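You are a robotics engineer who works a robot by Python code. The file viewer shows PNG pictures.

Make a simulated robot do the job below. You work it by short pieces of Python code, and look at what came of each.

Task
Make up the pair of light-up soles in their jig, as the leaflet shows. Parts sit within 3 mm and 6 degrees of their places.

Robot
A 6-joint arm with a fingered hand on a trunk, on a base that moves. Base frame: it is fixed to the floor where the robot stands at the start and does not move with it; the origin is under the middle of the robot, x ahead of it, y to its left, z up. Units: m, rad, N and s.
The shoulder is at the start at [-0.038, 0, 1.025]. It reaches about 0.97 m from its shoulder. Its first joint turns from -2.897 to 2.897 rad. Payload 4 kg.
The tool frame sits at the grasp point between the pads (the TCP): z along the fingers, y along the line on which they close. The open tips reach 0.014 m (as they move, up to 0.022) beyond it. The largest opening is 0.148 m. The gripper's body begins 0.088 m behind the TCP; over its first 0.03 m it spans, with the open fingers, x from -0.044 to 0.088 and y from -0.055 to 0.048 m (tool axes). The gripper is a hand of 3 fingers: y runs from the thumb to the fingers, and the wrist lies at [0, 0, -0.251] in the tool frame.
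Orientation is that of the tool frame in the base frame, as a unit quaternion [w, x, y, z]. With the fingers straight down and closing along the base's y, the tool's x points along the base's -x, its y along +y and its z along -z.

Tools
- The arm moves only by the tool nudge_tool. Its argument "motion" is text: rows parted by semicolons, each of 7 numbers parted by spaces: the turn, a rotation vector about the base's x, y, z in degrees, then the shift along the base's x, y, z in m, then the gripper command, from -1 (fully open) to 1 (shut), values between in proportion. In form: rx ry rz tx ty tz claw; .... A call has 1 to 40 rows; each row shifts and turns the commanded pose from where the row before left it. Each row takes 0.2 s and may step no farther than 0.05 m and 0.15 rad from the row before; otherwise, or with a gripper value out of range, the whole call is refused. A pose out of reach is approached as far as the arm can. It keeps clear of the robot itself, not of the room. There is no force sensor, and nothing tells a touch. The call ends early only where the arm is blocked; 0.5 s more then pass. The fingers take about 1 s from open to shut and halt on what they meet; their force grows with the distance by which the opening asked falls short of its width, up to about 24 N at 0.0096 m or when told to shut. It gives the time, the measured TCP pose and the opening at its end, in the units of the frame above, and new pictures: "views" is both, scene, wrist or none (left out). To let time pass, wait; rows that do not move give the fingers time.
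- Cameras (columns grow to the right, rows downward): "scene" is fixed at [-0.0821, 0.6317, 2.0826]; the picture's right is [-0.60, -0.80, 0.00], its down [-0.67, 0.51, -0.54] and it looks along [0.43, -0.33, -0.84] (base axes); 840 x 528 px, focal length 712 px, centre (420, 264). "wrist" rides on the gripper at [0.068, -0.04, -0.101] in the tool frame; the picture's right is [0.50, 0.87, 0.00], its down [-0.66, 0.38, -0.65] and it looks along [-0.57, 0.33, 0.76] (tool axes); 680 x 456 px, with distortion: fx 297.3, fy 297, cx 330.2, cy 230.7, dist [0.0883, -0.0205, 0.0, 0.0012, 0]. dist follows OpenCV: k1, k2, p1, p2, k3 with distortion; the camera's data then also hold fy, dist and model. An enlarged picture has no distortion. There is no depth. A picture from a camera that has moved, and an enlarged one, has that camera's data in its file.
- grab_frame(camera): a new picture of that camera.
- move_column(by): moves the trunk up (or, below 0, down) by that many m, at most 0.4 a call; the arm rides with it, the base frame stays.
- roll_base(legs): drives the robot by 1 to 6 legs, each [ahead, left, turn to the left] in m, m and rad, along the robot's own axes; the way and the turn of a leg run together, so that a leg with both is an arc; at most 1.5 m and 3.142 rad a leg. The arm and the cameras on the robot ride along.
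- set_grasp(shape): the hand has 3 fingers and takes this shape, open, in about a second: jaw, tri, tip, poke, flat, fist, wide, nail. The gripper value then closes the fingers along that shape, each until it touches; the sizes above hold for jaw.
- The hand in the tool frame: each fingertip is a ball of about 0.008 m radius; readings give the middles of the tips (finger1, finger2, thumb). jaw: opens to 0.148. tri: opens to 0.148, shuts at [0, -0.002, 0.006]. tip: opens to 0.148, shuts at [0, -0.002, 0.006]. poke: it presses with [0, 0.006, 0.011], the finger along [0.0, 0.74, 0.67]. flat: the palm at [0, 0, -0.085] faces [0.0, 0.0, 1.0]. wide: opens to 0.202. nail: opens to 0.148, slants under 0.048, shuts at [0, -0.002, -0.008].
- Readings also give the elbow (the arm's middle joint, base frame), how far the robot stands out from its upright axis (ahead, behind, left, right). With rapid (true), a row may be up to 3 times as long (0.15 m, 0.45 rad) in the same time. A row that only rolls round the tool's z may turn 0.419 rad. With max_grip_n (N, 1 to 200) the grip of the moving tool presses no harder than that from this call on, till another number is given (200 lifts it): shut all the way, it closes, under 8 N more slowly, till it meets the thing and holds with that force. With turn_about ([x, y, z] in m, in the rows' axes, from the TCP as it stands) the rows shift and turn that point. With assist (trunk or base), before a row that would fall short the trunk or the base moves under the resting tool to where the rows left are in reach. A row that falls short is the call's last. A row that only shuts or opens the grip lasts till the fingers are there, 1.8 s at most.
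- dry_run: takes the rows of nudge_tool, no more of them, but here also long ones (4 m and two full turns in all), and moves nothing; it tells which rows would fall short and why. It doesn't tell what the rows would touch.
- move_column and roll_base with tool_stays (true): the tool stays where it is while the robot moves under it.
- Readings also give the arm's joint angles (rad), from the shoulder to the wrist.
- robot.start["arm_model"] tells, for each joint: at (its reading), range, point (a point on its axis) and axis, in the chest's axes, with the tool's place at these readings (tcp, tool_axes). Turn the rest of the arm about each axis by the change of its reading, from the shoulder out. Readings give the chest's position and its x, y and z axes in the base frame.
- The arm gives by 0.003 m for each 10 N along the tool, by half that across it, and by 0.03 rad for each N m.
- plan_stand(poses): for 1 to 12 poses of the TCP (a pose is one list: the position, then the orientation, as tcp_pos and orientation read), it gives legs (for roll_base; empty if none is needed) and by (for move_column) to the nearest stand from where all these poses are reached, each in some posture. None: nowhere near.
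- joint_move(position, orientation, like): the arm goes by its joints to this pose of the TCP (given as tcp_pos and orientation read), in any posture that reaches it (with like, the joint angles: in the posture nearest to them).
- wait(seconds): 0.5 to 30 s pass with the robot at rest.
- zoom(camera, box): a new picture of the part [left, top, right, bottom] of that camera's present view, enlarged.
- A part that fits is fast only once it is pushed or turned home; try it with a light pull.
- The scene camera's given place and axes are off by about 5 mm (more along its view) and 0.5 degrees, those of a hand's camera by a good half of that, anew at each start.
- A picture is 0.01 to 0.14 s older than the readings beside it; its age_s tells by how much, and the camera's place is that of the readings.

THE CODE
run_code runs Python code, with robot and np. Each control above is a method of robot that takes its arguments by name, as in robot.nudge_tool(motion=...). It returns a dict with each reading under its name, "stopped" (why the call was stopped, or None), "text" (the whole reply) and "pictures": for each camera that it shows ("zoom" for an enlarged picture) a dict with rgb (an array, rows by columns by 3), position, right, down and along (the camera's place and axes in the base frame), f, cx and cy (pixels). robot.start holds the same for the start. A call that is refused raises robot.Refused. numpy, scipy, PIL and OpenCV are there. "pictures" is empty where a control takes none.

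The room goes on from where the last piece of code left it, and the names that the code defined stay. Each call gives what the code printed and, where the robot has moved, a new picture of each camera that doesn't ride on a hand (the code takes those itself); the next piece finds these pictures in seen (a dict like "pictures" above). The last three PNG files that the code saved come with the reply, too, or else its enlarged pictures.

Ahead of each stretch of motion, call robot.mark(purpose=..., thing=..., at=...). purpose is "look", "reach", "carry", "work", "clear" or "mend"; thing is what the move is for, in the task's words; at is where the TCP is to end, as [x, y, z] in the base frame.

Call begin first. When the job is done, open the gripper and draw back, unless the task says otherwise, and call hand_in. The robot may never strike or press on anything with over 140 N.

Request:
begin()

```text
The code runs in /workdir/runs/start0.
time: 0.0
tcp_pos: [0.3115, -0.233, 1.0909]
orientation: [0.0, 0.0, 1.0, 0.0]
opening: 0.1479
shape: jaw
fingertips: [[0.071, 0.0411, 0.0059], [-0.0708, 0.0407, 0.0063], [-0.0003, -0.0819, 0.0057]]
joint angles: [0.688, -0.051, 0.0, 1.728, 0.124, 1.318, -2.279]
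elbow: [0.0476, -0.0119, 1.3911]
trunk travel left (down, up): [-0.175, 0.142]
robot x, y, heading: [-0.002, -0.0021, 0.002]
stands out: [0.394, 0.313, 0.345, 0.324]
chest position: [-0.0669, -0.0002, 1.0304]
chest axes: [[0.9823, 0.0, -0.1875], [0.0, 1.0, 0.0], [0.1875, 0.0, 0.9823]]
at 0 s; pictures: scene
```

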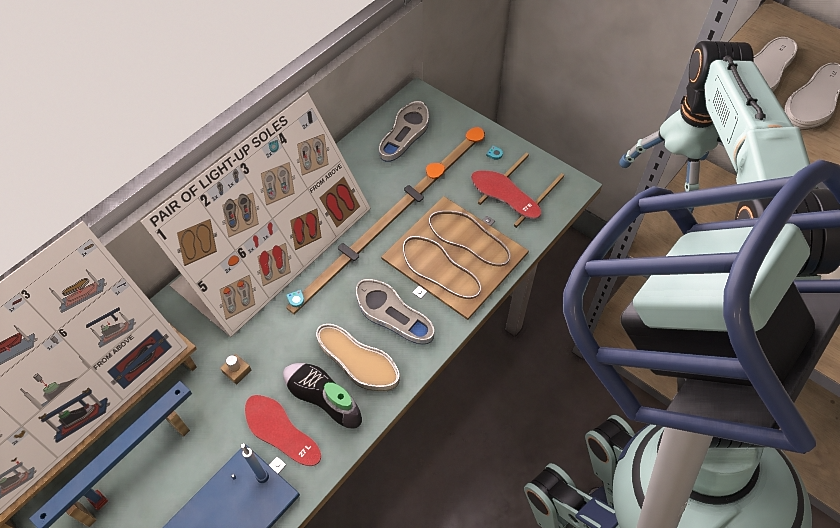

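```python
from PIL import Image
import json
print({k:(v if k not in('pictures',) else None) for k,v in robot.start.items()})
def save(p,name):
    Image.fromarray(p['rgb']).save(name)
z1=robot.zoom(camera='scene',box=[140,85,380,340])
print(z1['text'])
save(z1['pictures']['zoom'],'z1.png')
print(z1['pictures']['zoom']['rgb'].shape)
```

```text
{'stopped': None, 'text': 'time: 0.0\ntcp_pos: [0.3115, -0.233, 1.0909]\norientation: [0.0, 0.0, 1.0, 0.0]\nopening: 0.1479\nshape: jaw\nfingertips: [[0.071, 0.0411, 0.0059], [-0.0708, 0.0407, 0.0063], [-0.0003, -0.0819, 0.0057]]\njoint angles: [0.688, -0.051, 0.0, 1.728, 0.124, 1.318, -2.279]\nelbow: [0.0476, -0.0119, 1.3911]\ntrunk travel left (down, up): [-0.175, 0.142]\nrobot x, y, heading: [-0.002, -0.0021, 0.002]\nstands out: [0.394, 0.313, 0.345, 0.324]\nchest position: [-0.0669, -0.0002, 1.0304]\nchest axes: [[0.9823, 0.0, -0.1875], [0.0, 1.0, 0.0], [0.1875, 0.0, 0.9823]]', 'time': 0.0, 'tcp_pos': [0.3115, -0.233, 1.0909], 'orientation': [0.0, 0.0, 1.0, 0.0], 'opening': 0.1479, 'shape': 'jaw', 'fingertips': [[0.071, 0.0411, 0.0059], [-0.0708, 0.0407, 0.0063], [-0.0003, -0.0819, 0.0057]], 'joint angles': [0.688, -0.051, 0.0, 1.728, 0.124, 1.318, -2.279], 'elbow': [0.0476, -0.0119, 1.3911], 'trunk travel left (down, up)': [-0.175, 0.142], 'robot x, y, heading': [-0.002, -0.0021, 0.002], 'stands out': [0.394, 0.313, 0.345, 0.324], 'chest position': [-0.0669, -0.0002, 1.0304], 'chest axes': [[0.9823, 0.0, -0.1875], [0.0, 1.0, 0.0], [0.1875, 0.0, 0.9823]], 'pictures': None, 'arm_model': {'at': [0.68731, -0.04992, 0.0, 1.72805, 0.12322, 1.31842, -2.28027], 'range': [[-2.86234, 2.86234], [-1.46608, 2.05949], [0.0, 0.0], [0.03491, 2.56563], [-2.86234, 2.86234], [-2.00713, 2.00713], [-3.00197, 3.00197]], 'point': [[0.03, 0.0, -0.1675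], [0.03, 0.0, 0.0], [0.0257, 0.0035, 0.1122], [0.0449, -0.0123, 0.3758], [0.1331, -0.0846, 0.4018], [0.3137, -0.2328, 0.3766], [0.3268, -0.2328, 0.3078]], 'axis': [[0.0, 0.0, -1.0], [0.6344, 0.773, 0.0], [0.0, 0.0, 0.0], [0.6344, 0.773, 0.0], [0.7685, -0.6307, -0.1073], [0.6398, 0.7588, 0.1223], [0.1878, -0.0001, -0.9822]], 'slides': [False, False, False, False, False, False, False], 'tcp': [0.3608, -0.2329, 0.1303], 'tool_axes': [[-0.9822, -0.0001, -0.1878], [-0.0001, 1.0, -0.0001], [0.1878, -0.0001, -0.9822]]}}
2.07 times; it has an f, cx and cy of its own
(528, 840, 3)
at 0 s; pictures: z1.png
```

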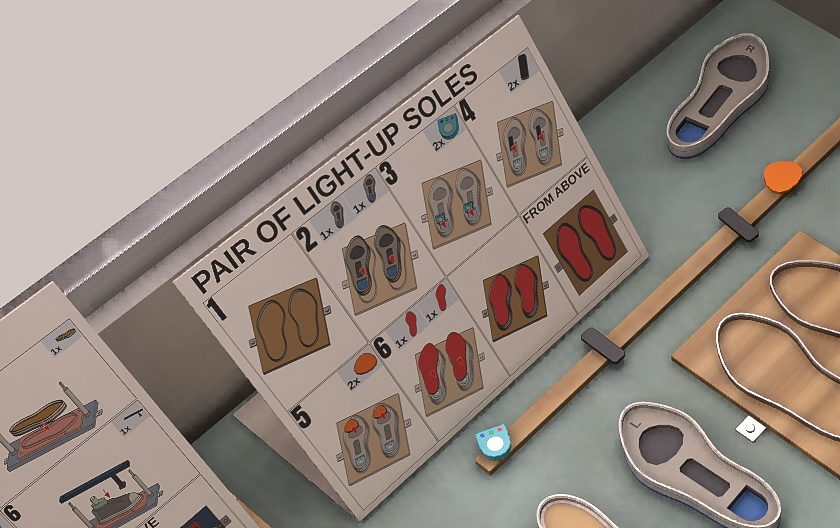

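```python
def zoom(box,name,cam='scene'):
    z=robot.zoom(camera=cam,box=box)
    p=z['pictures']['zoom']
    save(p,name); return p
a=zoom([165,175,275,265],'a.png')
b=zoom([245,125,345,215],'b.png')
c=zoom([205,230,305,325],'c.png')
```

```text
at 0 s; pictures: a.png, b.png, c.png
```

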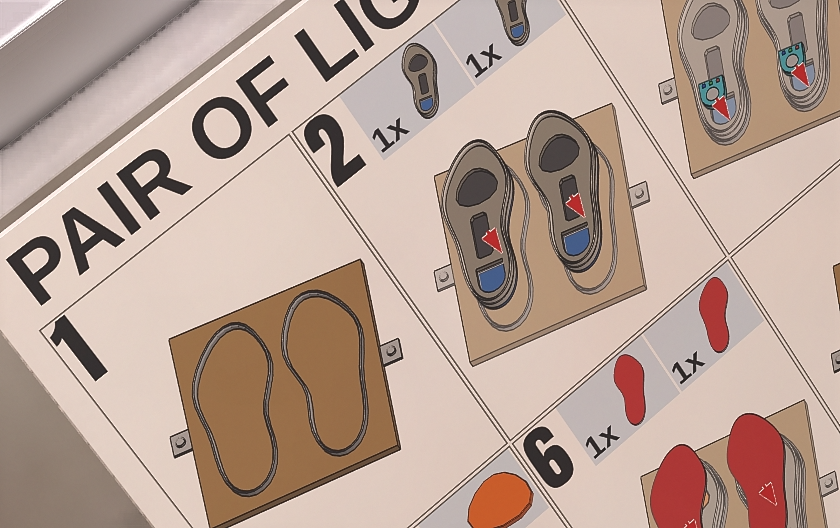

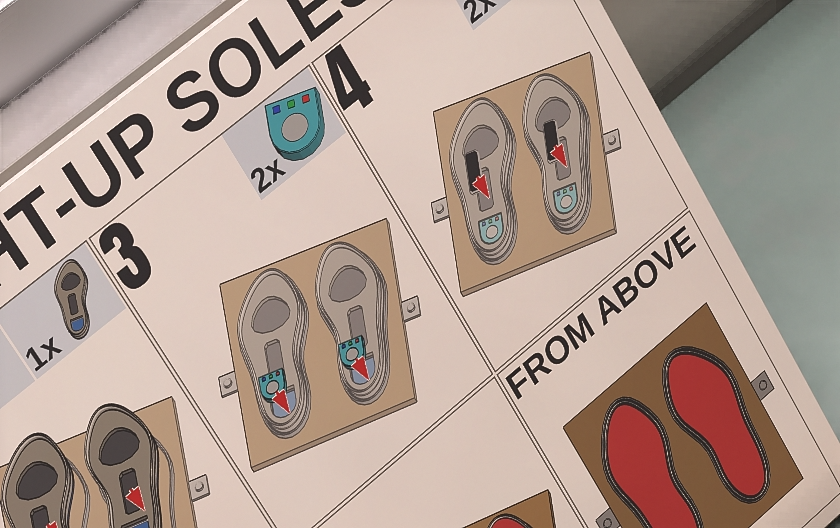

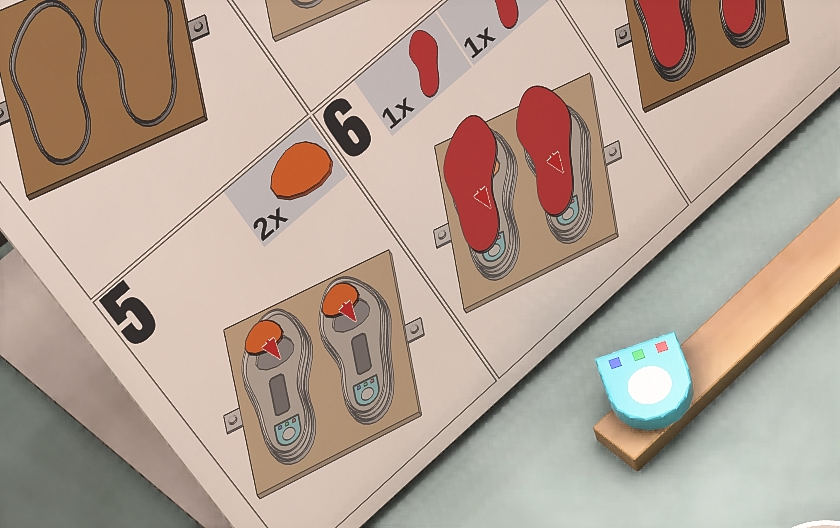

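```python
a=zoom([370,90,570,215],'a.png')
b=zoom([370,185,540,325],'b.png')
c=zoom([225,270,445,480],'c.png')
```

```text
at 0 s; pictures: a.png, b.png, c.png
```

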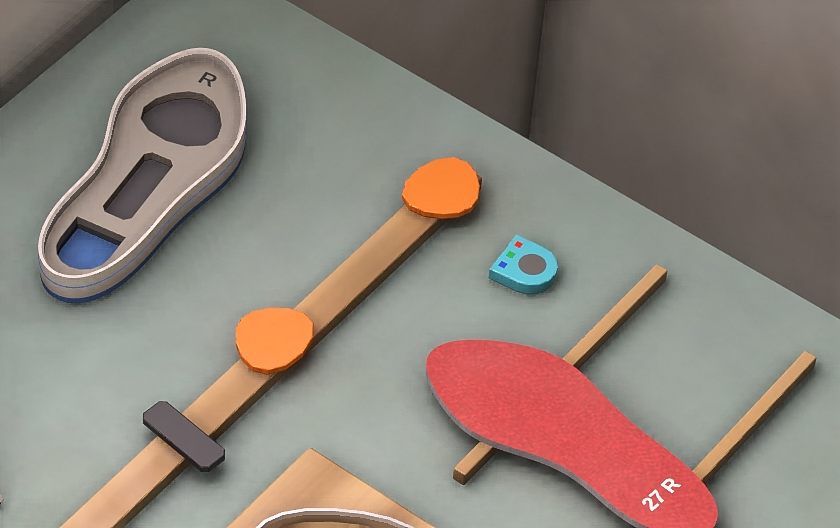

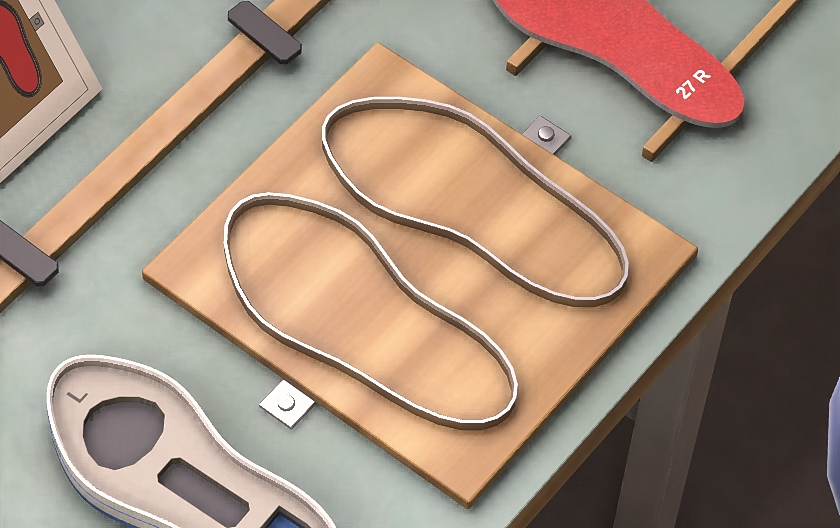

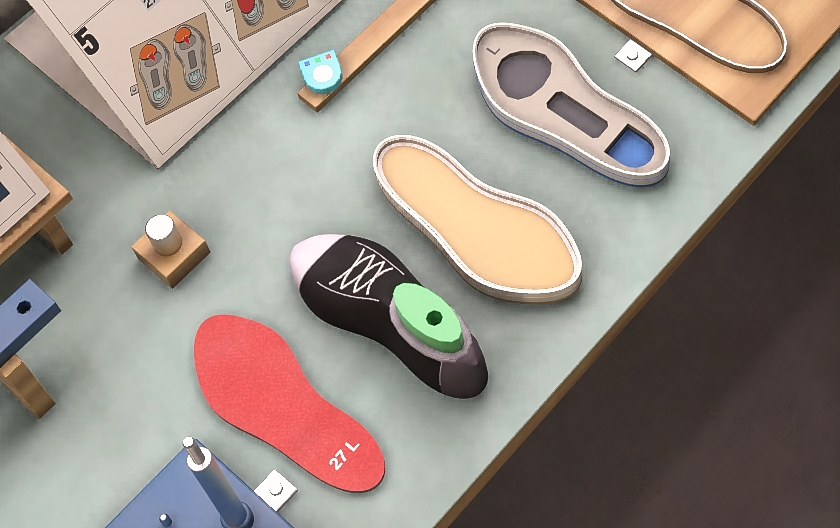

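```python
w=robot.grab_frame(camera='wrist')
print(w['text'])
p=w['pictures']['wrist']; print({k:v for k,v in p.items() if k!='rgb'})
save(p,'w.png')
s=robot.grab_frame(camera='scene')['pictures']['scene']; print({k:v for k,v in s.items() if k!='rgb'})
S0=s; W0=p
print({k:v for k,v in a.items() if k!='rgb'})
```

```text
taken
{'position': array([ 0.2436, -0.2726,  1.1929]), 'right': array([-5.000e-01,  8.661e-01,  5.000e-04]), 'down': array([0.655 , 0.3777, 0.6544]), 'along': array([ 0.5666,  0.3276, -0.7562]), 'f': 297.3, 'cx': 330.2, 'cy': 230.7, 'fy': 297.0, 'dist': array([ 0.0883, -0.0205,  0.    ,  0.0012,  0.    ]), 'model': 'radial', 'age_s': 0.027}
{'position': array([-0.0821,  0.6317,  2.0826]), 'right': array([-0.602 , -0.7985,  0.    ]), 'down': array([-0.6715,  0.5063, -0.5411]), 'along': array([ 0.4321, -0.3258, -0.8409]), 'f': 711.8, 'cx': 420.0, 'cy': 264.0, 'age_s': 0.111}
{'position': array([-0.0821,  0.6317,  2.0826]), 'right': array([-0.602 , -0.7985,  0.    ]), 'down': array([-0.6715,  0.5063, -0.5411]), 'along': array([ 0.4321, -0.3258, -0.8409]), 'f': 2989.4, 'cx': 210.0, 'cy': 732.3, 'age_s': 0.111}
at 0 s; pictures: w.png
```

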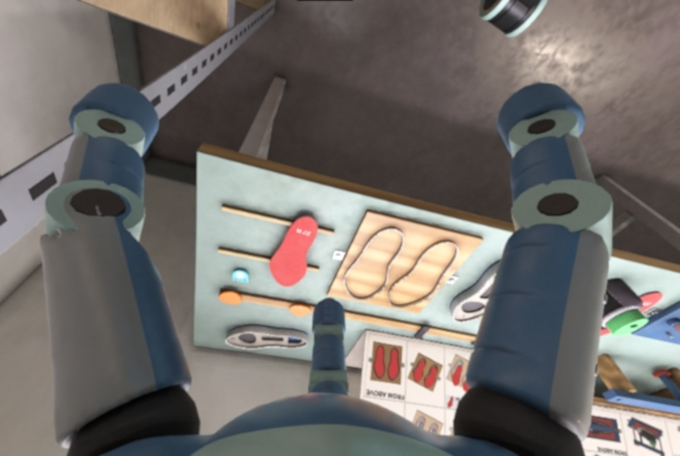

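```python
import cv2
def ray(p,u,v):
    u=float(u);v=float(v)
    if 'dist' in p and p.get('dist') is not None and np.any(p['dist']):
        K=np.array([[p['f'],0,p['cx']],[0,p.get('fy',p['f']),p['cy']],[0,0,1.]])
        x,y=cv2.undistortPoints(np.array([[[u,v]]]),K,np.array(p['dist'],float))[0,0]
    else:
        x=(u-p['cx'])/p['f']; y=(v-p['cy'])/p.get('fy',p['f'])
    d=np.array(p['along'])+x*np.array(p['right'])+y*np.array(p['down'])
    return np.array(p['position'],float),d/np.linalg.norm(d)
def onz(p,u,v,z):
    o,d=ray(p,u,v); return o+d*(z-o[2])/d[2]
def tri(obs):
    A=np.zeros((3,3));b=np.zeros(3);R=[]
    for p,u,v in obs:
        o,d=ray(p,u,v);M=np.eye(3)-np.outer(d,d);A+=M;b+=M@o;R.append((o,M))
    x=np.linalg.solve(A,b)
    return x,[float(np.linalg.norm(M@(x-o))) for o,M in R]
def proj(p,X):
    X=np.atleast_2d(np.array(X,float))-np.array(p['position'])
    c=np.stack([X@np.array(p['right']),X@np.array(p['down']),X@np.array(p['along'])],1)
    x=c[:,0]/c[:,2];y=c[:,1]/c[:,2]
    if p.get('dist') is not None and np.any(p['dist']):
        k1,k2,p1,p2,k3=p['dist'];r2=x*x+y*y;k=1+k1*r2+k2*r2*r2+k3*r2**3
        x,y=x*k+2*p1*x*y+p2*(r2+2*x*x),y*k+p1*(r2+2*y*y)+2*p2*x*y
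    return np.stack([p['cx']+p['f']*x,p['cy']+p.get('fy',p['f'])*y],1)
ZA,ZB,ZC=a,b,c
wa=zoom([180,130,360,370],'wa.png','wrist')
wb=zoom([310,190,510,350],'wb.png','wrist')
print({k:v for k,v in wa.items() if k!='rgb'})
```

```text
{'position': array([ 0.2436, -0.2726,  1.1929]), 'right': array([-5.000e-01,  8.661e-01,  5.000e-04]), 'down': array([0.655 , 0.3777, 0.6544]), 'along': array([ 0.5666,  0.3276, -0.7562]), 'f': 572.4, 'cx': 453.1, 'cy': 191.9, 'age_s': 0.027}
at 0 s; pictures: wa.png, wb.png
```

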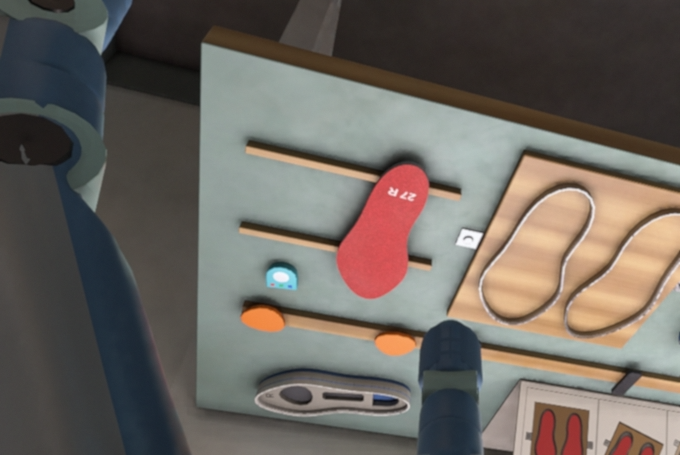

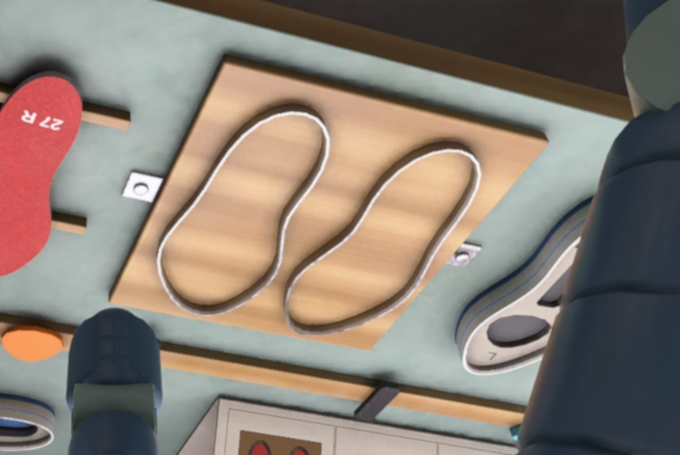

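```python
np.set_printoptions(precision=4,suppress=True)
for n,s_,w_ in [('nr',(697,249),(224,62)),('nl',(469,501),(547,141)),('fl',(143,270),(373,349)),('fr',(378,42),(110,300)),('boltR',(546,132),(141,189)),('boltL',(287,402),(462,259))]:
    print(n,tri([(ZB,*s_),(wb,*w_)]))
print('table nr',tri([(S0,602,185),(wa,202,42)]))
print('table fr',tri([(S0,415,79),(wa,196,405)]))
print('modR',tri([(ZA,532,264),(wa,282,277)]))
print('cush1',tri([(ZA,441,187),(wa,263,319)]))
print('cush2',tri([(ZA,274,339),(wa,395,343)]))
```

```text
nr (array([ 0.4649, -0.0727,  0.8035]), [0.003950215459981478, 0.003950215459981604])
nl (array([0.4165, 0.1355, 0.8024]), [0.003738754783735722, 0.003738754783735615])
fl (array([0.642 , 0.1901, 0.8037]), [0.0018518330318449485, 0.0018518330318451116])
fr (array([ 0.6916, -0.0194,  0.803 ]), [0.00196936063641836, 0.0019693606364182513])
boltR (array([ 0.5809, -0.0586,  0.8006]), [0.0027131489396556904, 0.0027131489396557892])
boltL (array([0.5271, 0.1751, 0.7995]), [0.0040559738992873426, 0.004055973899287474])
table nr (array([ 0.5022, -0.336 ,  0.7966]), [0.0033231149457170384, 0.003323114945717219])
table fr (array([ 1.0516, -0.208 ,  0.7884]), [0.004594740192111906, 0.0045947401921118715])
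modR (array([ 0.7172, -0.1988,  0.8068]), [0.002090375465244327, 0.002090375465244454])
cush1 (array([ 0.7922, -0.194 ,  0.8087]), [0.0022489110493441374, 0.002248911049344181])
cush2 (array([ 0.7613, -0.0485,  0.8077]), [0.0025739263666361054, 0.002573926366636056])
at 0 s; pictures: none, as the robot has not moved
```

```python
def ortho(p,x0,x1,y0,y1,z,res):
    # image: up = +x, left = +y
    xs=np.arange(x1,x0,-res); ys=np.arange(y1,y0,-res)
    X,Y=np.meshgrid(xs,ys,indexing='ij')
    P=np.stack([X.ravel(),Y.ravel(),np.full(X.size,z)],1)
    uv=proj(p,P).astype(np.float32)
    dep=(P-np.array(p['position']))@np.array(p['along'])
    uv[dep<0.005]=-100
    mx=uv[:,0].reshape(X.shape);my=uv[:,1].reshape(X.shape)
    im=cv2.remap(p['rgb'],mx-0.5,my-0.5,cv2.INTER_CUBIC)
    h,w=p['rgb'].shape[:2]
    m=(mx>1)&(mx<w-1)&(my>1)&(my<h-1)
    return im,m
def grid(im,x1,y1,res,step,col=(255,255,0)):
    im=im.copy();h,w=im.shape[:2]
    ov=im.copy()
    for x in np.arange(np.floor(x1/step)*step,x1-h*res,-step):
        r=int(round((x1-x)/res));cv2.line(ov,(0,r),(w,r),col,1)
    for y in np.arange(np.floor(y1/step)*step,y1-w*res,-step):
        c=int(round((y1-y)/res));cv2.line(ov,(c,0),(c,h),col,1)
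    im=cv2.addWeighted(ov,0.35,im,0.65,0)
    for x in np.arange(np.floor(x1/step)*step,x1-h*res,-step):
        r=int(round((x1-x)/res));cv2.putText(im,'%.3f'%x,(2,r-2),0,0.38,col,1,cv2.LINE_AA)
    for y in np.arange(np.floor(y1/step)*step,y1-w*res,-step):
        c=int(round((y1-y)/res));cv2.putText(im,'%.3f'%y,(c+2,10),0,0.38,col,1,cv2.LINE_AA)
    return im
tiles=[]
for u in range(220,600,130):
    for v in range(80,480,80):
        cc=onz(S0,u+70,v+44,0.8)
        if 0.25<cc[0]<1.05 and -0.4<cc[1]<0.75:
            tiles.append(robot.zoom(camera='scene',box=[u,v,u+140,v+88])['pictures']['zoom'])
print(len(tiles))
def mosaic(tl,x0,x1,y0,y1,z,res):
    out,_=ortho(S0,x0,x1,y0,y1,z,res)
    for t in tl:
        im,m=ortho(t,x0,x1,y0,y1,z,res); out[m]=im[m]
    return out
T0=tiles
m=mosaic(T0,0.25,1.08,-0.36,0.72,0.803,0.0008)
Image.fromarray(grid(m,1.08,0.72,0.0008,0.05)).save('m.png')
```

```text
12
at 0 s; pictures: m.png
```

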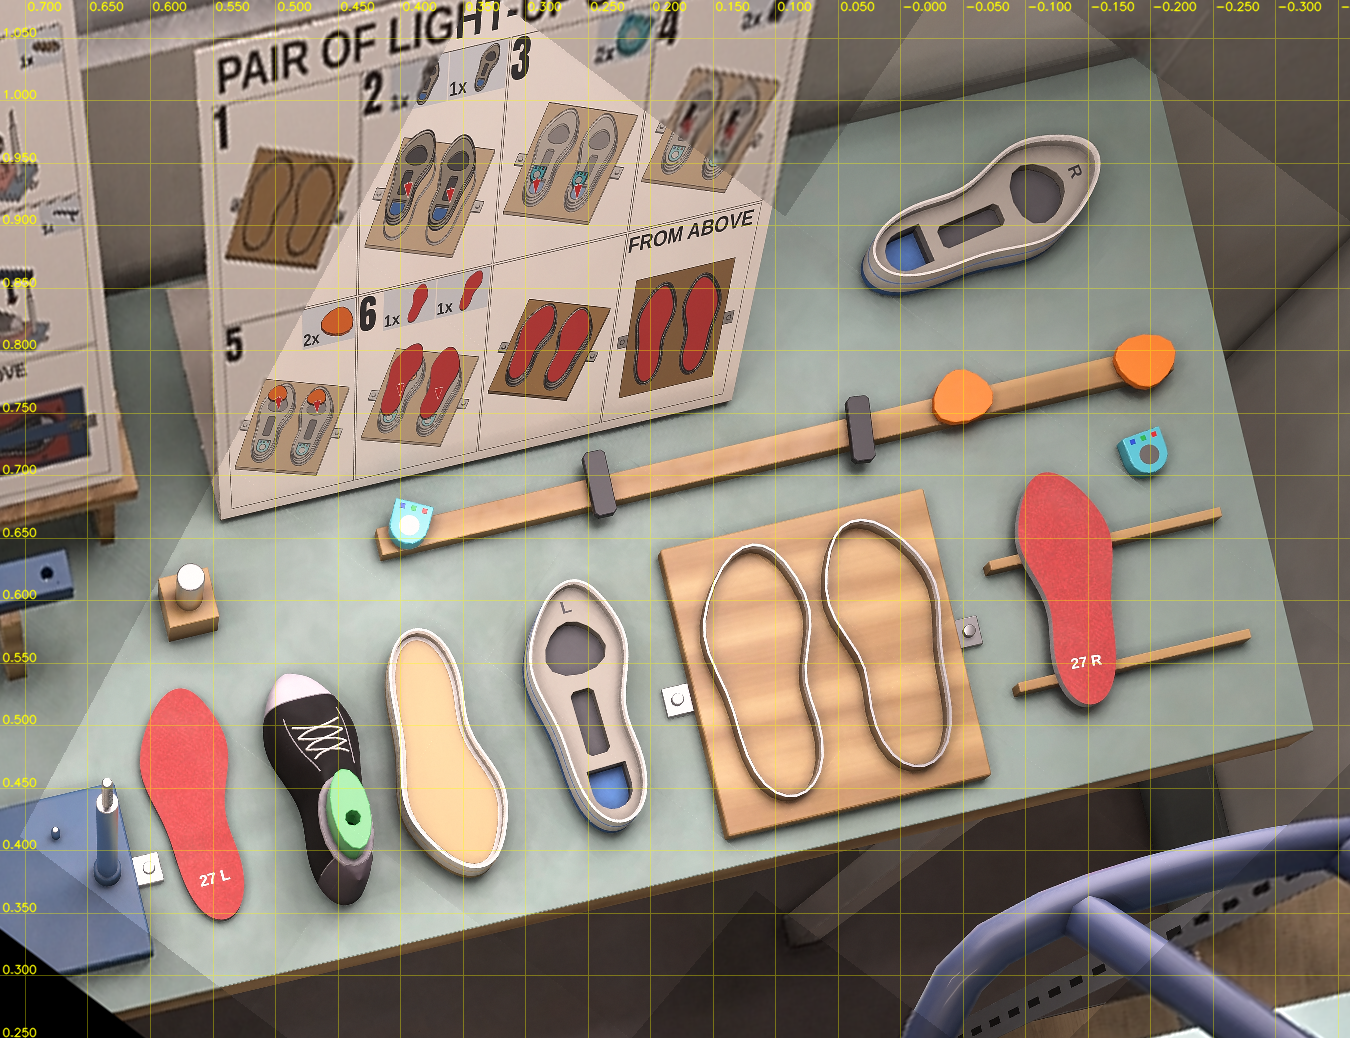

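```python
def zat(X,half=35,name=None):
    u,v=proj(S0,X)[0]
    p=robot.zoom(camera='scene',box=[int(u-half*1.591),int(v-half),int(u+half*1.591),int(v+half)])['pictures']['zoom']
    if name: save(p,name)
    return p
zSL=zat([0.515,0.255,0.81],40,'a.png')
zSR=zat([0.905,-0.065,0.81],38,'b.png')
m=mosaic(T0,0.68,1.0,-0.25,0.07,0.808,0.0003)
Image.fromarray(grid(m,1.0,0.07,0.0003,0.02)).save('m.png')
print(onz(S0,515,333,0))
```

```text
[ 0.5862 -0.2618  0.    ]
at 0 s; pictures: a.png, b.png, m.png
```

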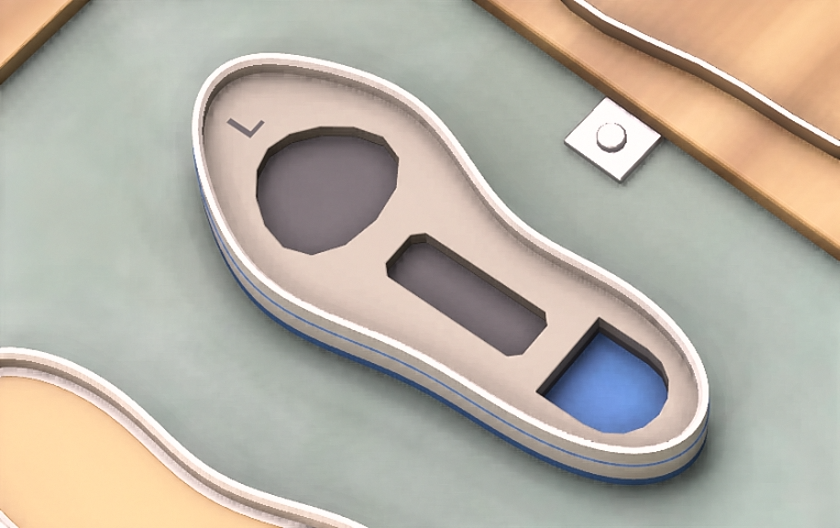

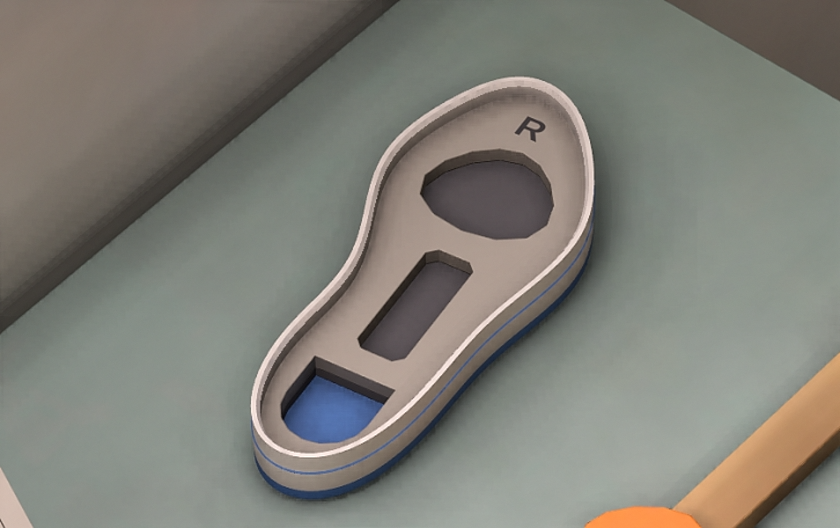

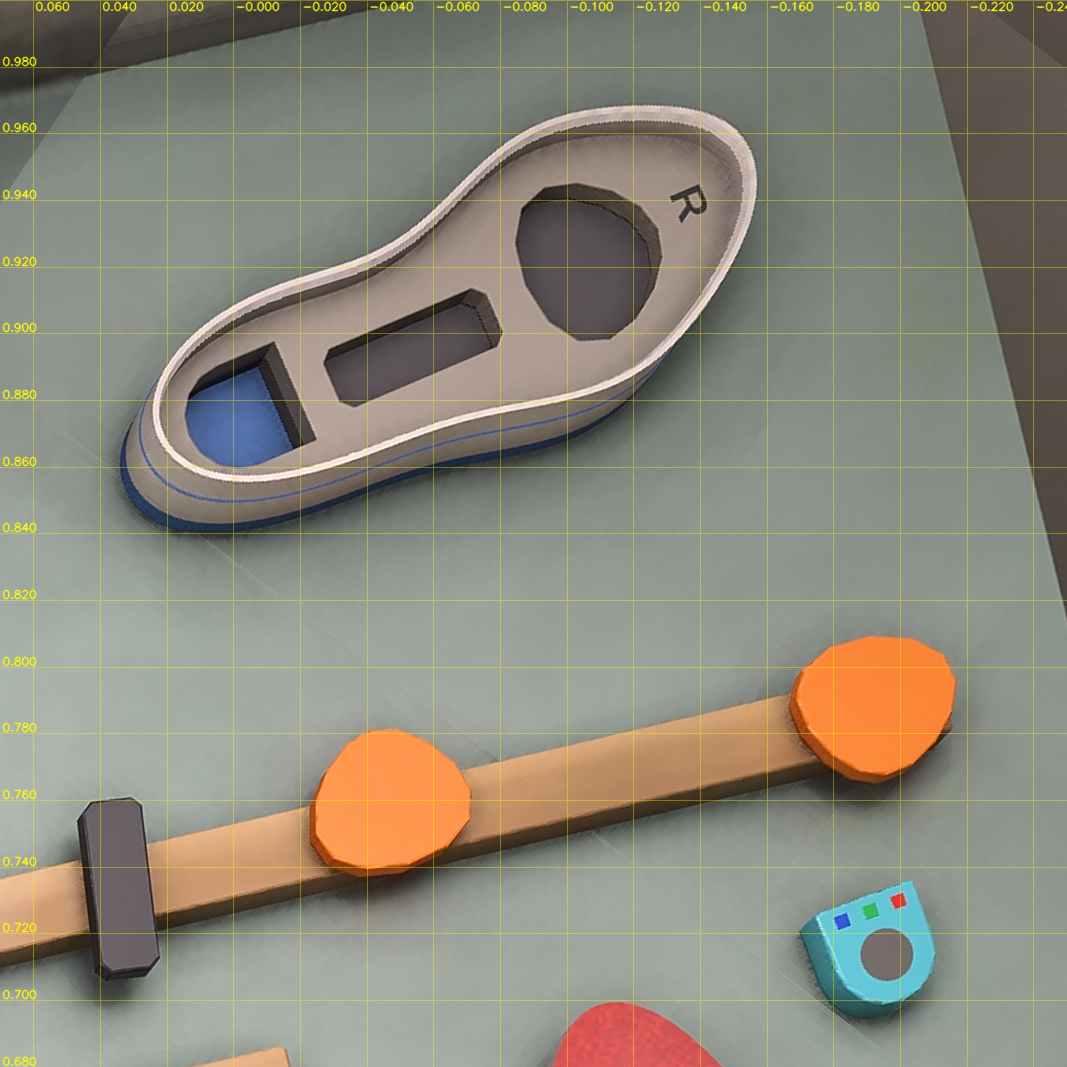

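```python
def crop(p,c,half,z,res):
    im,_=ortho(p,c[0]-half,c[0]+half,c[1]-half,c[1]+half,z,res)
    n=int(round(2*half/res))
    return grid(im[:n,:n],c[0]+half,c[1]+half,res,0.01)
zC1=zat([0.788,-0.192,0.808],30);zC2=zat([0.76,-0.047,0.808],30)
ims=[crop(zC2,(0.76,-0.047),0.035,0.808,0.00014),crop(zC1,(0.788,-0.192),0.035,0.808,0.00014),crop(zSL,(0.558,0.262),0.035,0.808,0.00014),crop(zSR,(0.921,-0.106),0.035,0.808,0.00014)]
Image.fromarray(np.vstack([np.hstack(ims[:2]),np.hstack(ims[2:])])).save('m.png')
z=robot.zoom(camera='scene',box=[215,248,259,322])['pictures']['zoom'];save(z,'a.png')
```

```text
at 0 s; pictures: m.png, a.png
```

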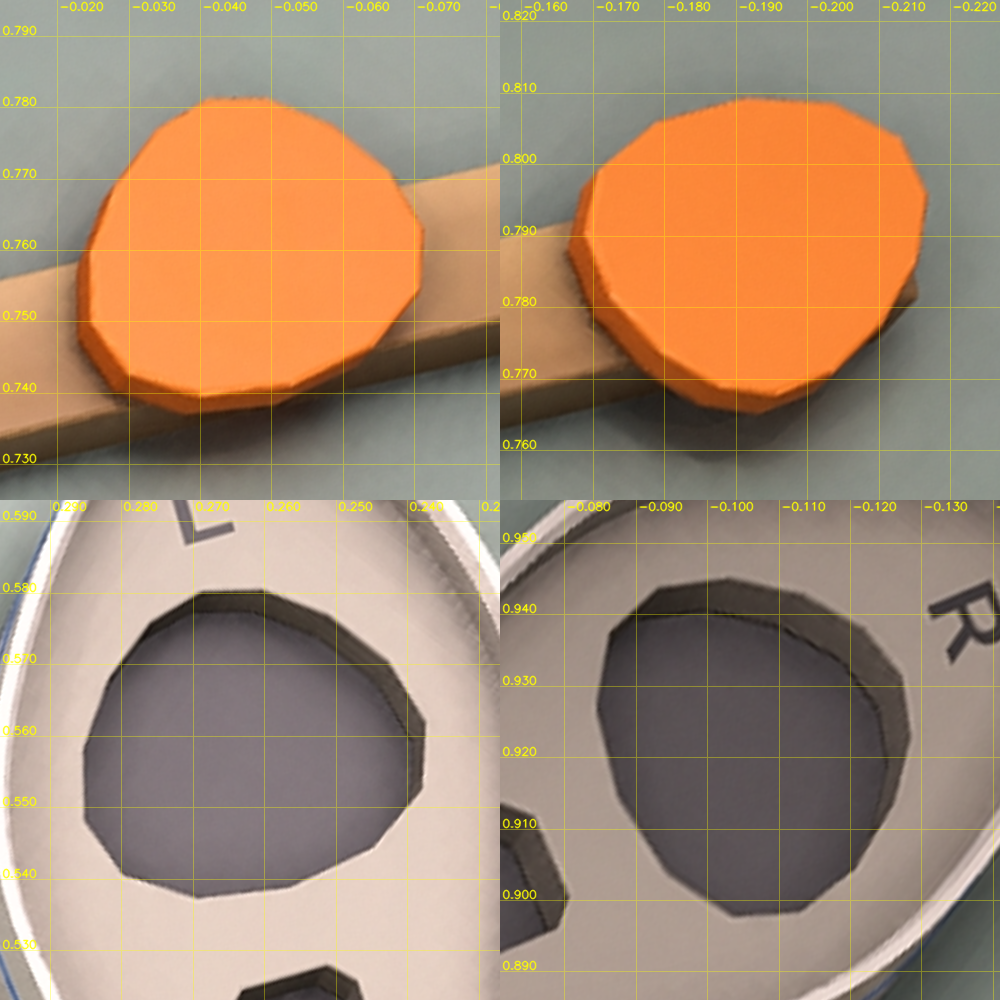

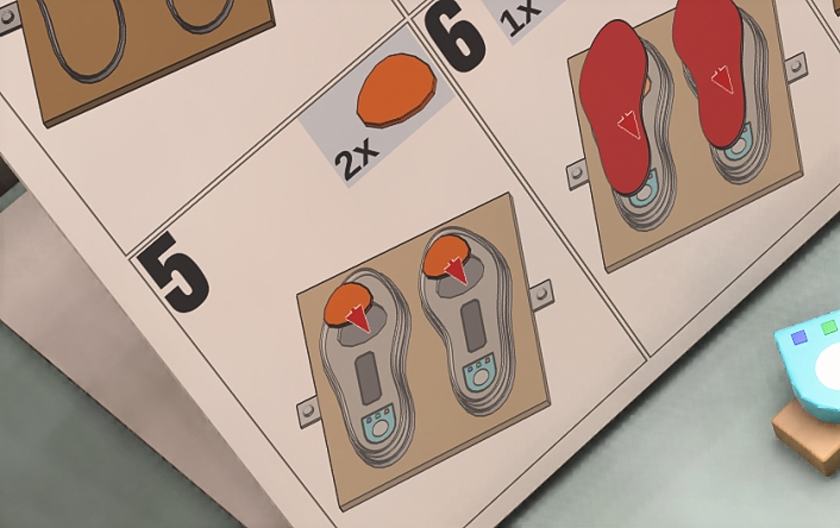

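```python
from scipy.spatial.transform import Rotation as Rot
R0=Rot.from_quat([0,1,0,0]).as_matrix()
def Rdown(yaw): return Rot.from_euler('z',yaw,degrees=True).as_matrix()@R0
def quat(R):
    q=Rot.from_matrix(R).as_quat(); return [float(q[3]),float(q[0]),float(q[1]),float(q[2])]
def q2R(q): return Rot.from_quat([q[1],q[2],q[3],q[0]]).as_matrix()
poses=[[0.89,-0.04,0.80]+quat(Rdown(-70)),[0.89,-0.04,0.87]+quat(Rdown(-70)),[0.5,0.25,0.80]+quat(Rdown(13)),[0.46,0.09,0.81]+quat(Rdown(13)),[0.48,-0.01,0.81]+quat(Rdown(13)),[0.79,-0.19,0.80]+quat(Rdown(13)),[0.66,0.39,0.80]+quat(Rdown(13)),[0.43,0.57,0.80]+quat(Rdown(13))]
r=robot.plan_stand(poses=poses);print(r['text'])
r=robot.plan_stand(poses=poses[2:]);print(r['text'])
for nm,uv in [('cageFL',(566,290)),('cage2',(640,195)),('cage3',(640,415)),('cage4',(810,450)),('wheel',(528,485)),('wheel2',(600,420))]:
    print(nm,[onz(S0,*uv,z)[:2] for z in (0.1,0.8,1.0,1.2)])
z=robot.zoom(camera='scene',box=[500,20,840,528])['pictures']['zoom'];save(z,'a.png')
```

```text
legs: None
by: None
legs: [[0.225, 0.075, 0.0]]
by: -0.1
cageFL [array([ 0.5723, -0.4535]), array([ 0.3413, -0.0703]), array([0.2753, 0.0391]), array([0.2092, 0.1486])]
cage2 [array([ 0.7003, -0.9315]), array([ 0.424 , -0.3796]), array([ 0.3451, -0.2219]), array([ 0.2662, -0.0642])]
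cage3 [array([ 0.1328, -0.3334]), array([0.0569, 0.0074]), array([0.0352, 0.1047]), array([0.0136, 0.2021])]
cage4 [array([-0.2299, -0.6419]), array([-0.1777, -0.1922]), array([-0.1628, -0.0637]), array([-0.1479,  0.0647])]
wheel [array([0.1778, 0.0623]), array([0.0861, 0.2633]), array([0.0598, 0.3208]), array([0.0336, 0.3782])]
wheel2 [array([ 0.1921, -0.2295]), array([0.0953, 0.0746]), array([0.0676, 0.1615]), array([0.04  , 0.2483])]
at 0 s; pictures: scene, a.png
```

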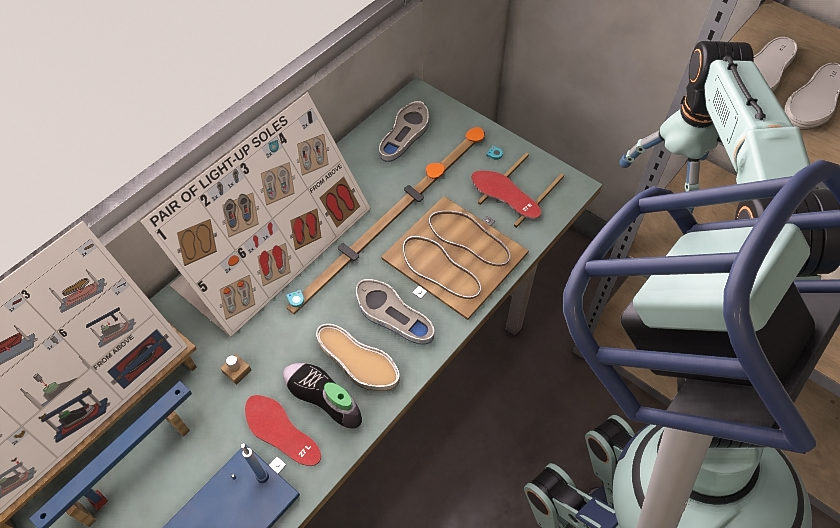

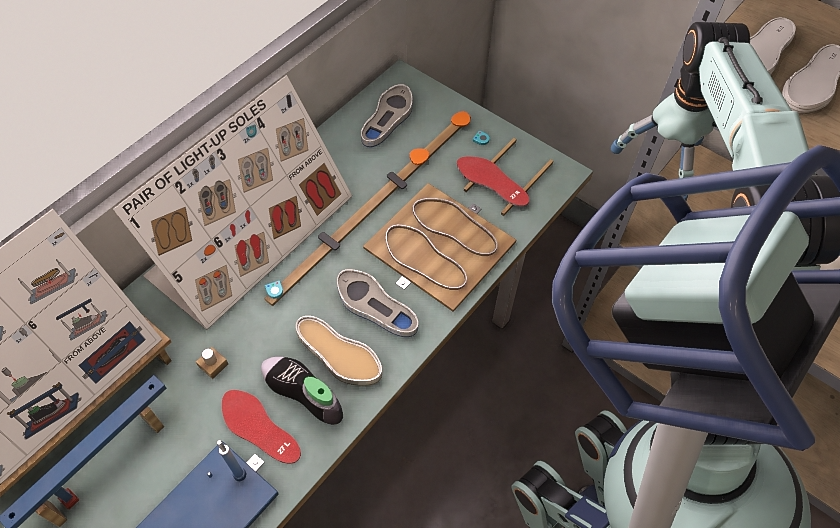

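```python
for name,ps in [('soleR',poses[:2]),('soleR+jigR',poses[:2]+[[0.55,0.01,0.815]+quat(Rdown(13))]),('soleR+soleL+jig',poses[:2]+[[0.55,0.01,0.815]+quat(Rdown(13)),[0.53,0.11,0.815]+quat(Rdown(13)),poses[2]]),('jig',poses[2:5]),('allbutinsL',poses[:7]),('insL',poses[7:]),('jig+small',poses[2:7])]:
    r=robot.plan_stand(poses=ps);print(name,r['text'].replace('\n',' '))
print(robot.dry_run(motion='0 0 0 0.19 0.48 -0.28 -1')['text'])
print(robot.dry_run(motion='0 0 0 0.58 0.19 -0.28 -1')['text'])
```

```text
soleR legs: [[0.375, -0.075, 0.0]] by: 0.0
soleR+jigR legs: [[0.375, 0.15, 0.0]] by: -0.1
soleR+soleL+jig legs: [[0.3, 0.0, 0.0]] by: 0.1
jig legs: [] by: 0.0
allbutinsL legs: [[0.225, -0.075, 0.0], [0.0, 0.0, 1.047]] by: 0.1
insL legs: [[0.075, 0.15, 0.0]] by: 0.0
jig+small legs: [[0.225, 0.0, 0.0]] by: 0.1
every row is in reach
fingertips at the last pose, as now bent (base frame): [[0.43, 0.288, 0.805], [0.572, 0.288, 0.805], [0.501, 0.165, 0.805]]
would fall short: row 1 (row 1: the arm is stretched; short by 0.266 m and 0.0 rad; no clear posture reaches the last pose from here; it does with the base 0.3 m ahead and 0.0 to the left; with assist the robot looks for a place from which the rows are in reach)
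fingertips at the last pose, as now bent (base frame): [[0.82, -0.002, 0.805], [0.962, -0.002, 0.805], [0.891, -0.125, 0.805]]
at 0 s; pictures: scene
```

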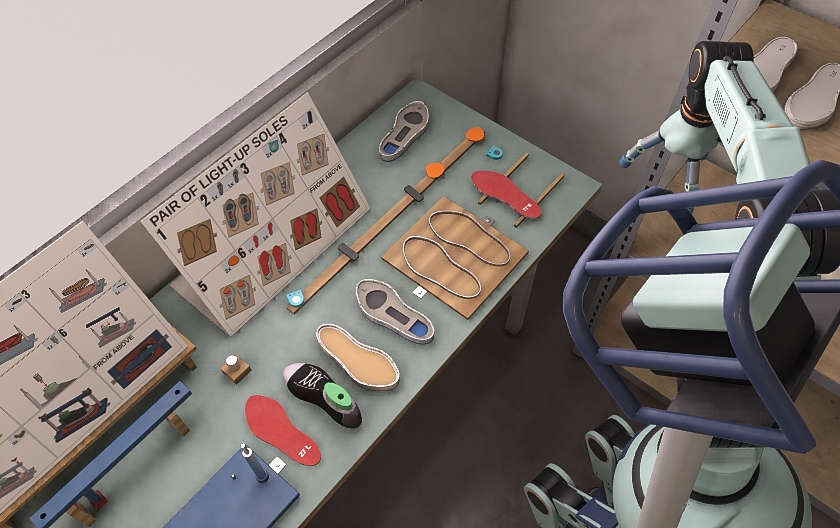

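```python
AM=robot.start['arm_model']
def fk_chest(q):
    # q: 7 readings
    T=np.eye(4)
    pts=[]
    for i in range(7):
        ax=np.array(AM['axis'][i]);pt=np.array(AM['point'][i])
        pts.append((T@np.r_[pt,1])[:3])
        if np.linalg.norm(ax)<0.5: continue
        R=Rot.from_rotvec(ax/np.linalg.norm(ax)*(q[i]-AM['at'][i])).as_matrix()
        M=np.eye(4);M[:3,:3]=R;M[:3,3]=pt-R@pt
        T=T@M
    E=np.eye(4);E[:3,:3]=np.array(AM['tool_axes']).T;E[:3,3]=AM['tcp']
    return T@E,pts
def chestT(st):
    T=np.eye(4);T[:3,:3]=np.array(st['chest axes']).T;T[:3,3]=st['chest position'];return T
T,_=fk_chest(robot.start['joint angles']);print(chestT(robot.start)@T)
t0=np.array(robot.start['tcp_pos'])
for x in [0.15,0.2,0.25,0.3,0.6,0.63,0.66,0.68,0.7]:
    d=np.array([x,0,0.805])-t0
    print(x,robot.dry_run(motion='0 0 0 %f %f %f -1'%tuple(d))['text'].split('\n')[0])
```

```text
[[-1.      0.0019  0.002   0.312 ]
 [ 0.0019  1.     -0.0006 -0.2332]
 [-0.002  -0.0006 -1.      1.0912]
 [ 0.      0.      0.      1.    ]]
0.15 would fall short: row 1 (row 1: joint 3 at its end (1 is at the shoulder); short by 0.129 m and 0.0 rad; no clear posture reaches the last pose from here; it does with the base -0.1 m ahead and 0.0 to the left; it does with the tool turned by [-0.367, 0.367, 0.0] rad about the base axes; with assist the robot looks for a place from which the rows are in reach)
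0.2 would fall short: row 1 (row 1: joint 3 at its end (1 is at the shoulder); short by 0.078 m and 0.0 rad; the last pose is in reach with the trunk moved by -0.15 m; with assist the robot looks for a place from which the rows are in reach)
0.25 every row is in reach
0.3 every row is in reach
0.6 every row is in reach
0.63 every row is in reach
0.66 every row is in reach
0.68 every row is in reach
0.7 would fall short: row 1 (row 1: the arm is stretched; short by 0.02 m and 0.0 rad; no clear posture reaches the last pose from here; it does with the base 0.1 m ahead and 0.0 to the left; it does with the tool turned by [0.0, -0.262, 0.0] rad about the base axes; with assist the robot looks for a place from which the rows are in reach)
at 0 s; pictures: scene
```

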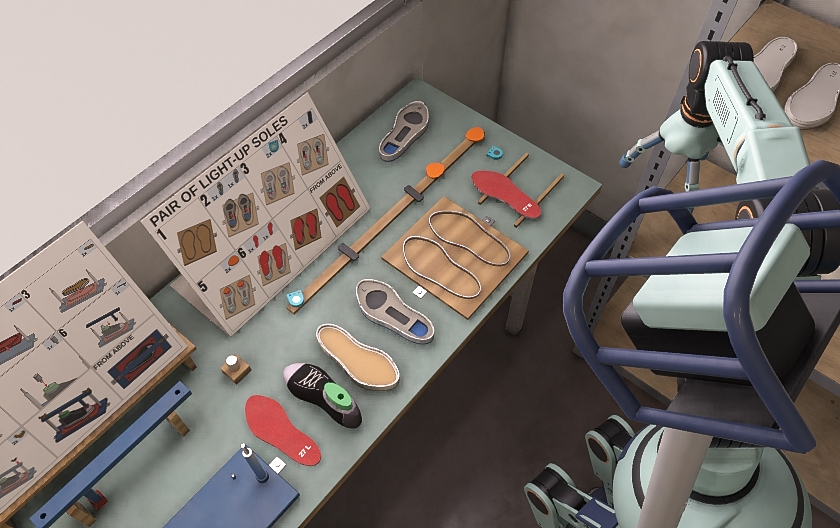

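```python
Z0={}
for n,X,h in [('modL',(0.66,0.39,0.81),44),('modR',(0.715,-0.195,0.80),44),('shL',(0.69,0.24,0.805),44),('shR',(0.735,0.033,0.805),44),('insL',(0.435,0.565,0.797),44),('insR',(0.61,-0.135,0.805),44),('jigL',(0.54,0.11,0.805),44),('jigR',(0.565,0.01,0.805),44)]:
    Z0[n]=zat(X,h)
Z0['soleL']=zSL;Z0['soleR']=zSR;Z0['c1']=zC1;Z0['c2']=zC2
LOG=[]
def show(r):
    global ST
    ST=r
    print('t',r['time'],'stop',r['stopped'],'tcp',r['tcp_pos'],'q',r['orientation'],'open',r['opening'])
    R=q2R(r['orientation']);print(' ypr',Rot.from_matrix(R@R0.T).as_euler('ZYX',degrees=True).round(2),'tips',r['fingertips'],'j',r['joint angles'])
robot.mark(purpose='reach',thing='right sole',at=[0.61,-0.05,1.09])
r=robot.roll_base(legs=[[0.225,-0.06,0.52]])
print(r['text']);show(r)
W1=robot.grab_frame(camera='wrist')['pictures']['wrist'];save(W1,'w.png')
```

```text
time: 1.7
tcp_pos: [0.6175, -0.0475, 1.0897]
orientation: [-0.001, -0.256, 0.967, 0.0]
opening: 0.1479
shape: jaw
fingertips: [[0.071, 0.0411, 0.0059], [-0.0708, 0.0407, 0.0063], [-0.0003, -0.0819, 0.0057]]
joint angles: [0.686, -0.049, 0.0, 1.728, 0.12, 1.319, -2.278]
elbow: [0.278, 0.0126, 1.3884]
trunk travel left (down, up): [-0.175, 0.142]
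robot x, y, heading: [0.2298, 0.0011, 0.514]
stands out: [0.396, 0.312, 0.344, 0.324]
chest position: [0.1725, -0.0324, 1.031]
chest axes: [[0.8538, 0.485, -0.1894], [-0.4938, 0.8696, 0.0006], [0.165, 0.093, 0.9819]]
t 1.7 stop None tcp [0.6175, -0.0475, 1.0897] q [-0.001, -0.256, 0.967, 0.0] open 0.1479
 ypr [29.66  0.11  0.03] tips [[0.071, 0.0411, 0.0059], [-0.0708, 0.0407, 0.0063], [-0.0003, -0.0819, 0.0057]] j [0.686, -0.049, 0.0, 1.728, 0.12, 1.319, -2.278]
at 2 s; pictures: scene, w.png
```

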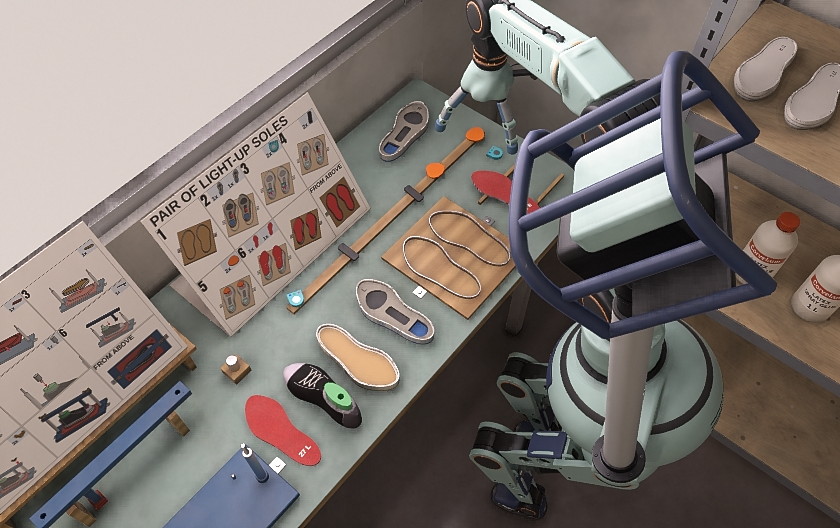

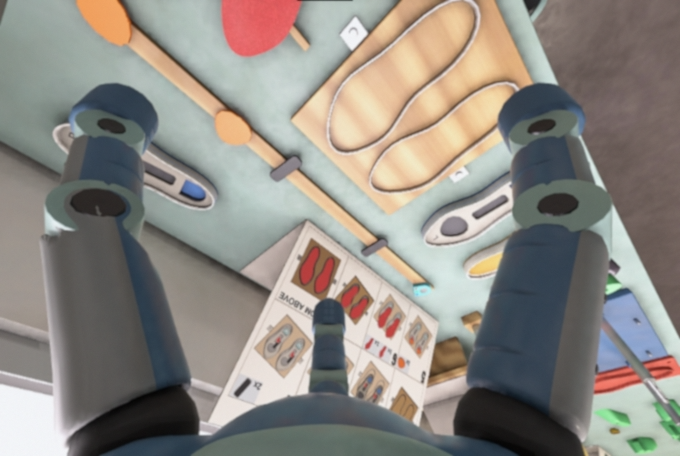

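```python
def wz(Wp,X,half=60,name=None):
    u,v=proj(Wp,X)[0]
    hw=half*680/456
    u=min(max(u,hw),680-hw);v=min(max(v,half),456-half)
    p=robot.zoom(camera='wrist',box=[int(u-hw),int(v-half),int(u+hw),int(v+half)])['pictures']['zoom']
    if name: save(p,name)
    return p
def wtiles(half=76):
    out=[]
    hw=half*680/456
    nu=int(np.ceil(680/(2*hw*0.85)));nv=int(np.ceil(456/(2*half*0.85)))
    for u in np.linspace(hw,680-hw,nu):
        for v in np.linspace(half,456-half,nv):
            out.append(robot.zoom(camera='wrist',box=[int(u-hw),int(v-half),int(u+hw),int(v+half)])['pictures']['zoom'])
    return out
V={}
V['w0']=dict(full=W0,tiles=[wa,wb],st=robot.start)
V['w1']=dict(full=W1,tiles=wtiles(57),st=ST)
print(len(V['w1']['tiles']))
def vortho(v,x0,x1,y0,y1,z,res):
    out,m0=ortho(v['full'],x0,x1,y0,y1,z,res)
    for t in v['tiles']:
        im,m=ortho(t,x0,x1,y0,y1,z,res); out[m]=im[m]
    return out
V['s0']=dict(full=S0,tiles=T0+list(Z0.values()))
m=vortho(V['w1'],0.4,1.0,-0.25,0.45,0.803,0.0006)
Image.fromarray(grid(m,1.0,0.45,0.0006,0.05)).save('m.png')
```

```text
25
at 2 s; pictures: m.png
```

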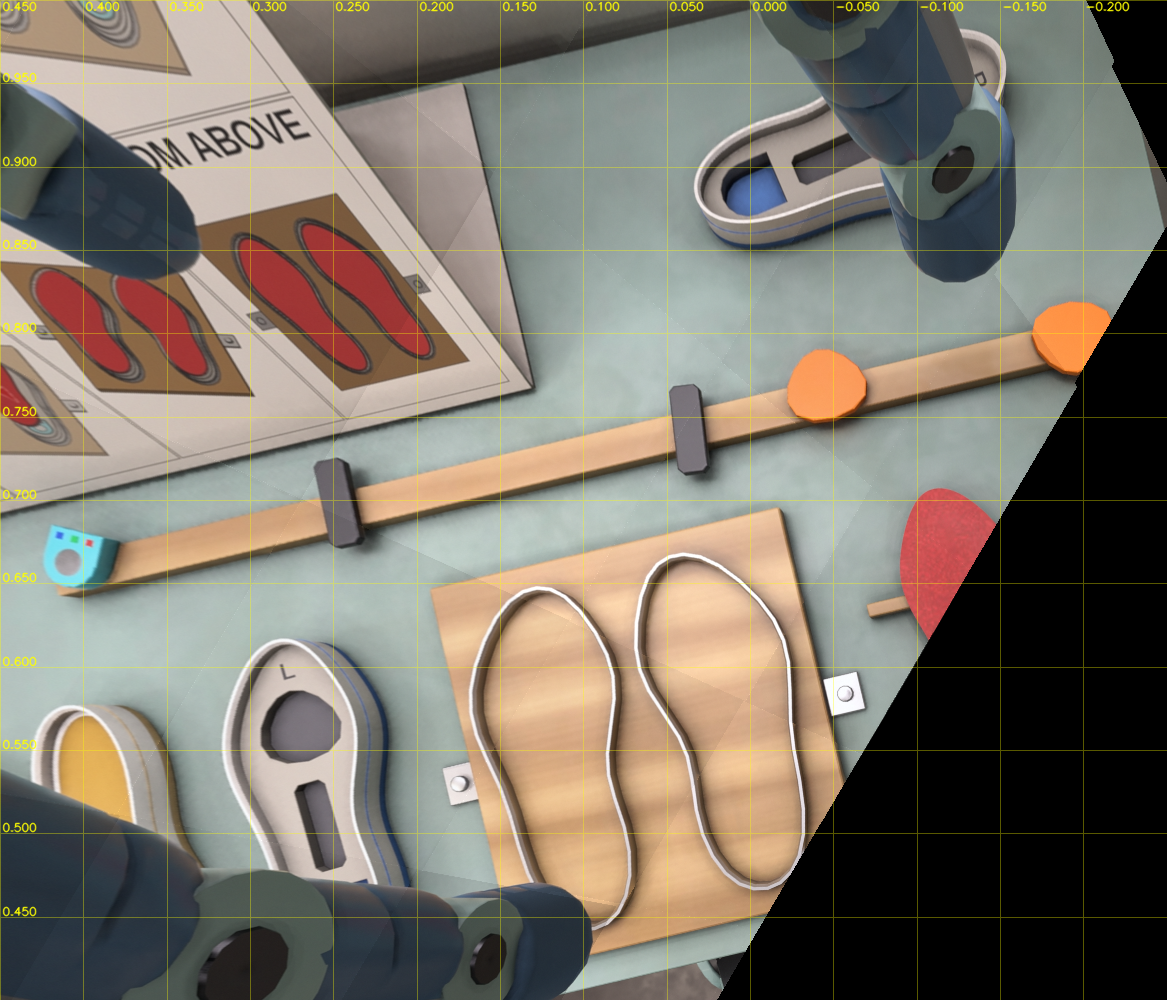

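```python
def vcrop(v,c,hx,hy,z,res,step=0.01):
    im=vortho(v,c[0]-hx,c[0]+hx,c[1]-hy,c[1]+hy,z,res)
    im=im[:int(round(2*hx/res)),:int(round(2*hy/res))]
    return grid(im,c[0]+hx,c[1]+hy,res,step) if step else im
s0=V['s0']
Image.fromarray(vcrop(s0,(0.51,0.255),0.11,0.06,0.811,0.00016)).save('a.png')
ims=[vcrop(s0,(0.66,0.39),0.03,0.03,0.812,0.00012),vcrop(s0,(0.715,-0.195),0.03,0.03,0.805,0.00012),vcrop(s0,(0.69,0.24),0.03,0.03,0.807,0.00012),vcrop(s0,(0.735,0.033),0.03,0.03,0.807,0.00012)]
Image.fromarray(np.vstack([np.hstack(ims[:2]),np.hstack(ims[2:])])).save('m.png')
```

```text
at 2 s; pictures: a.png, m.png
```

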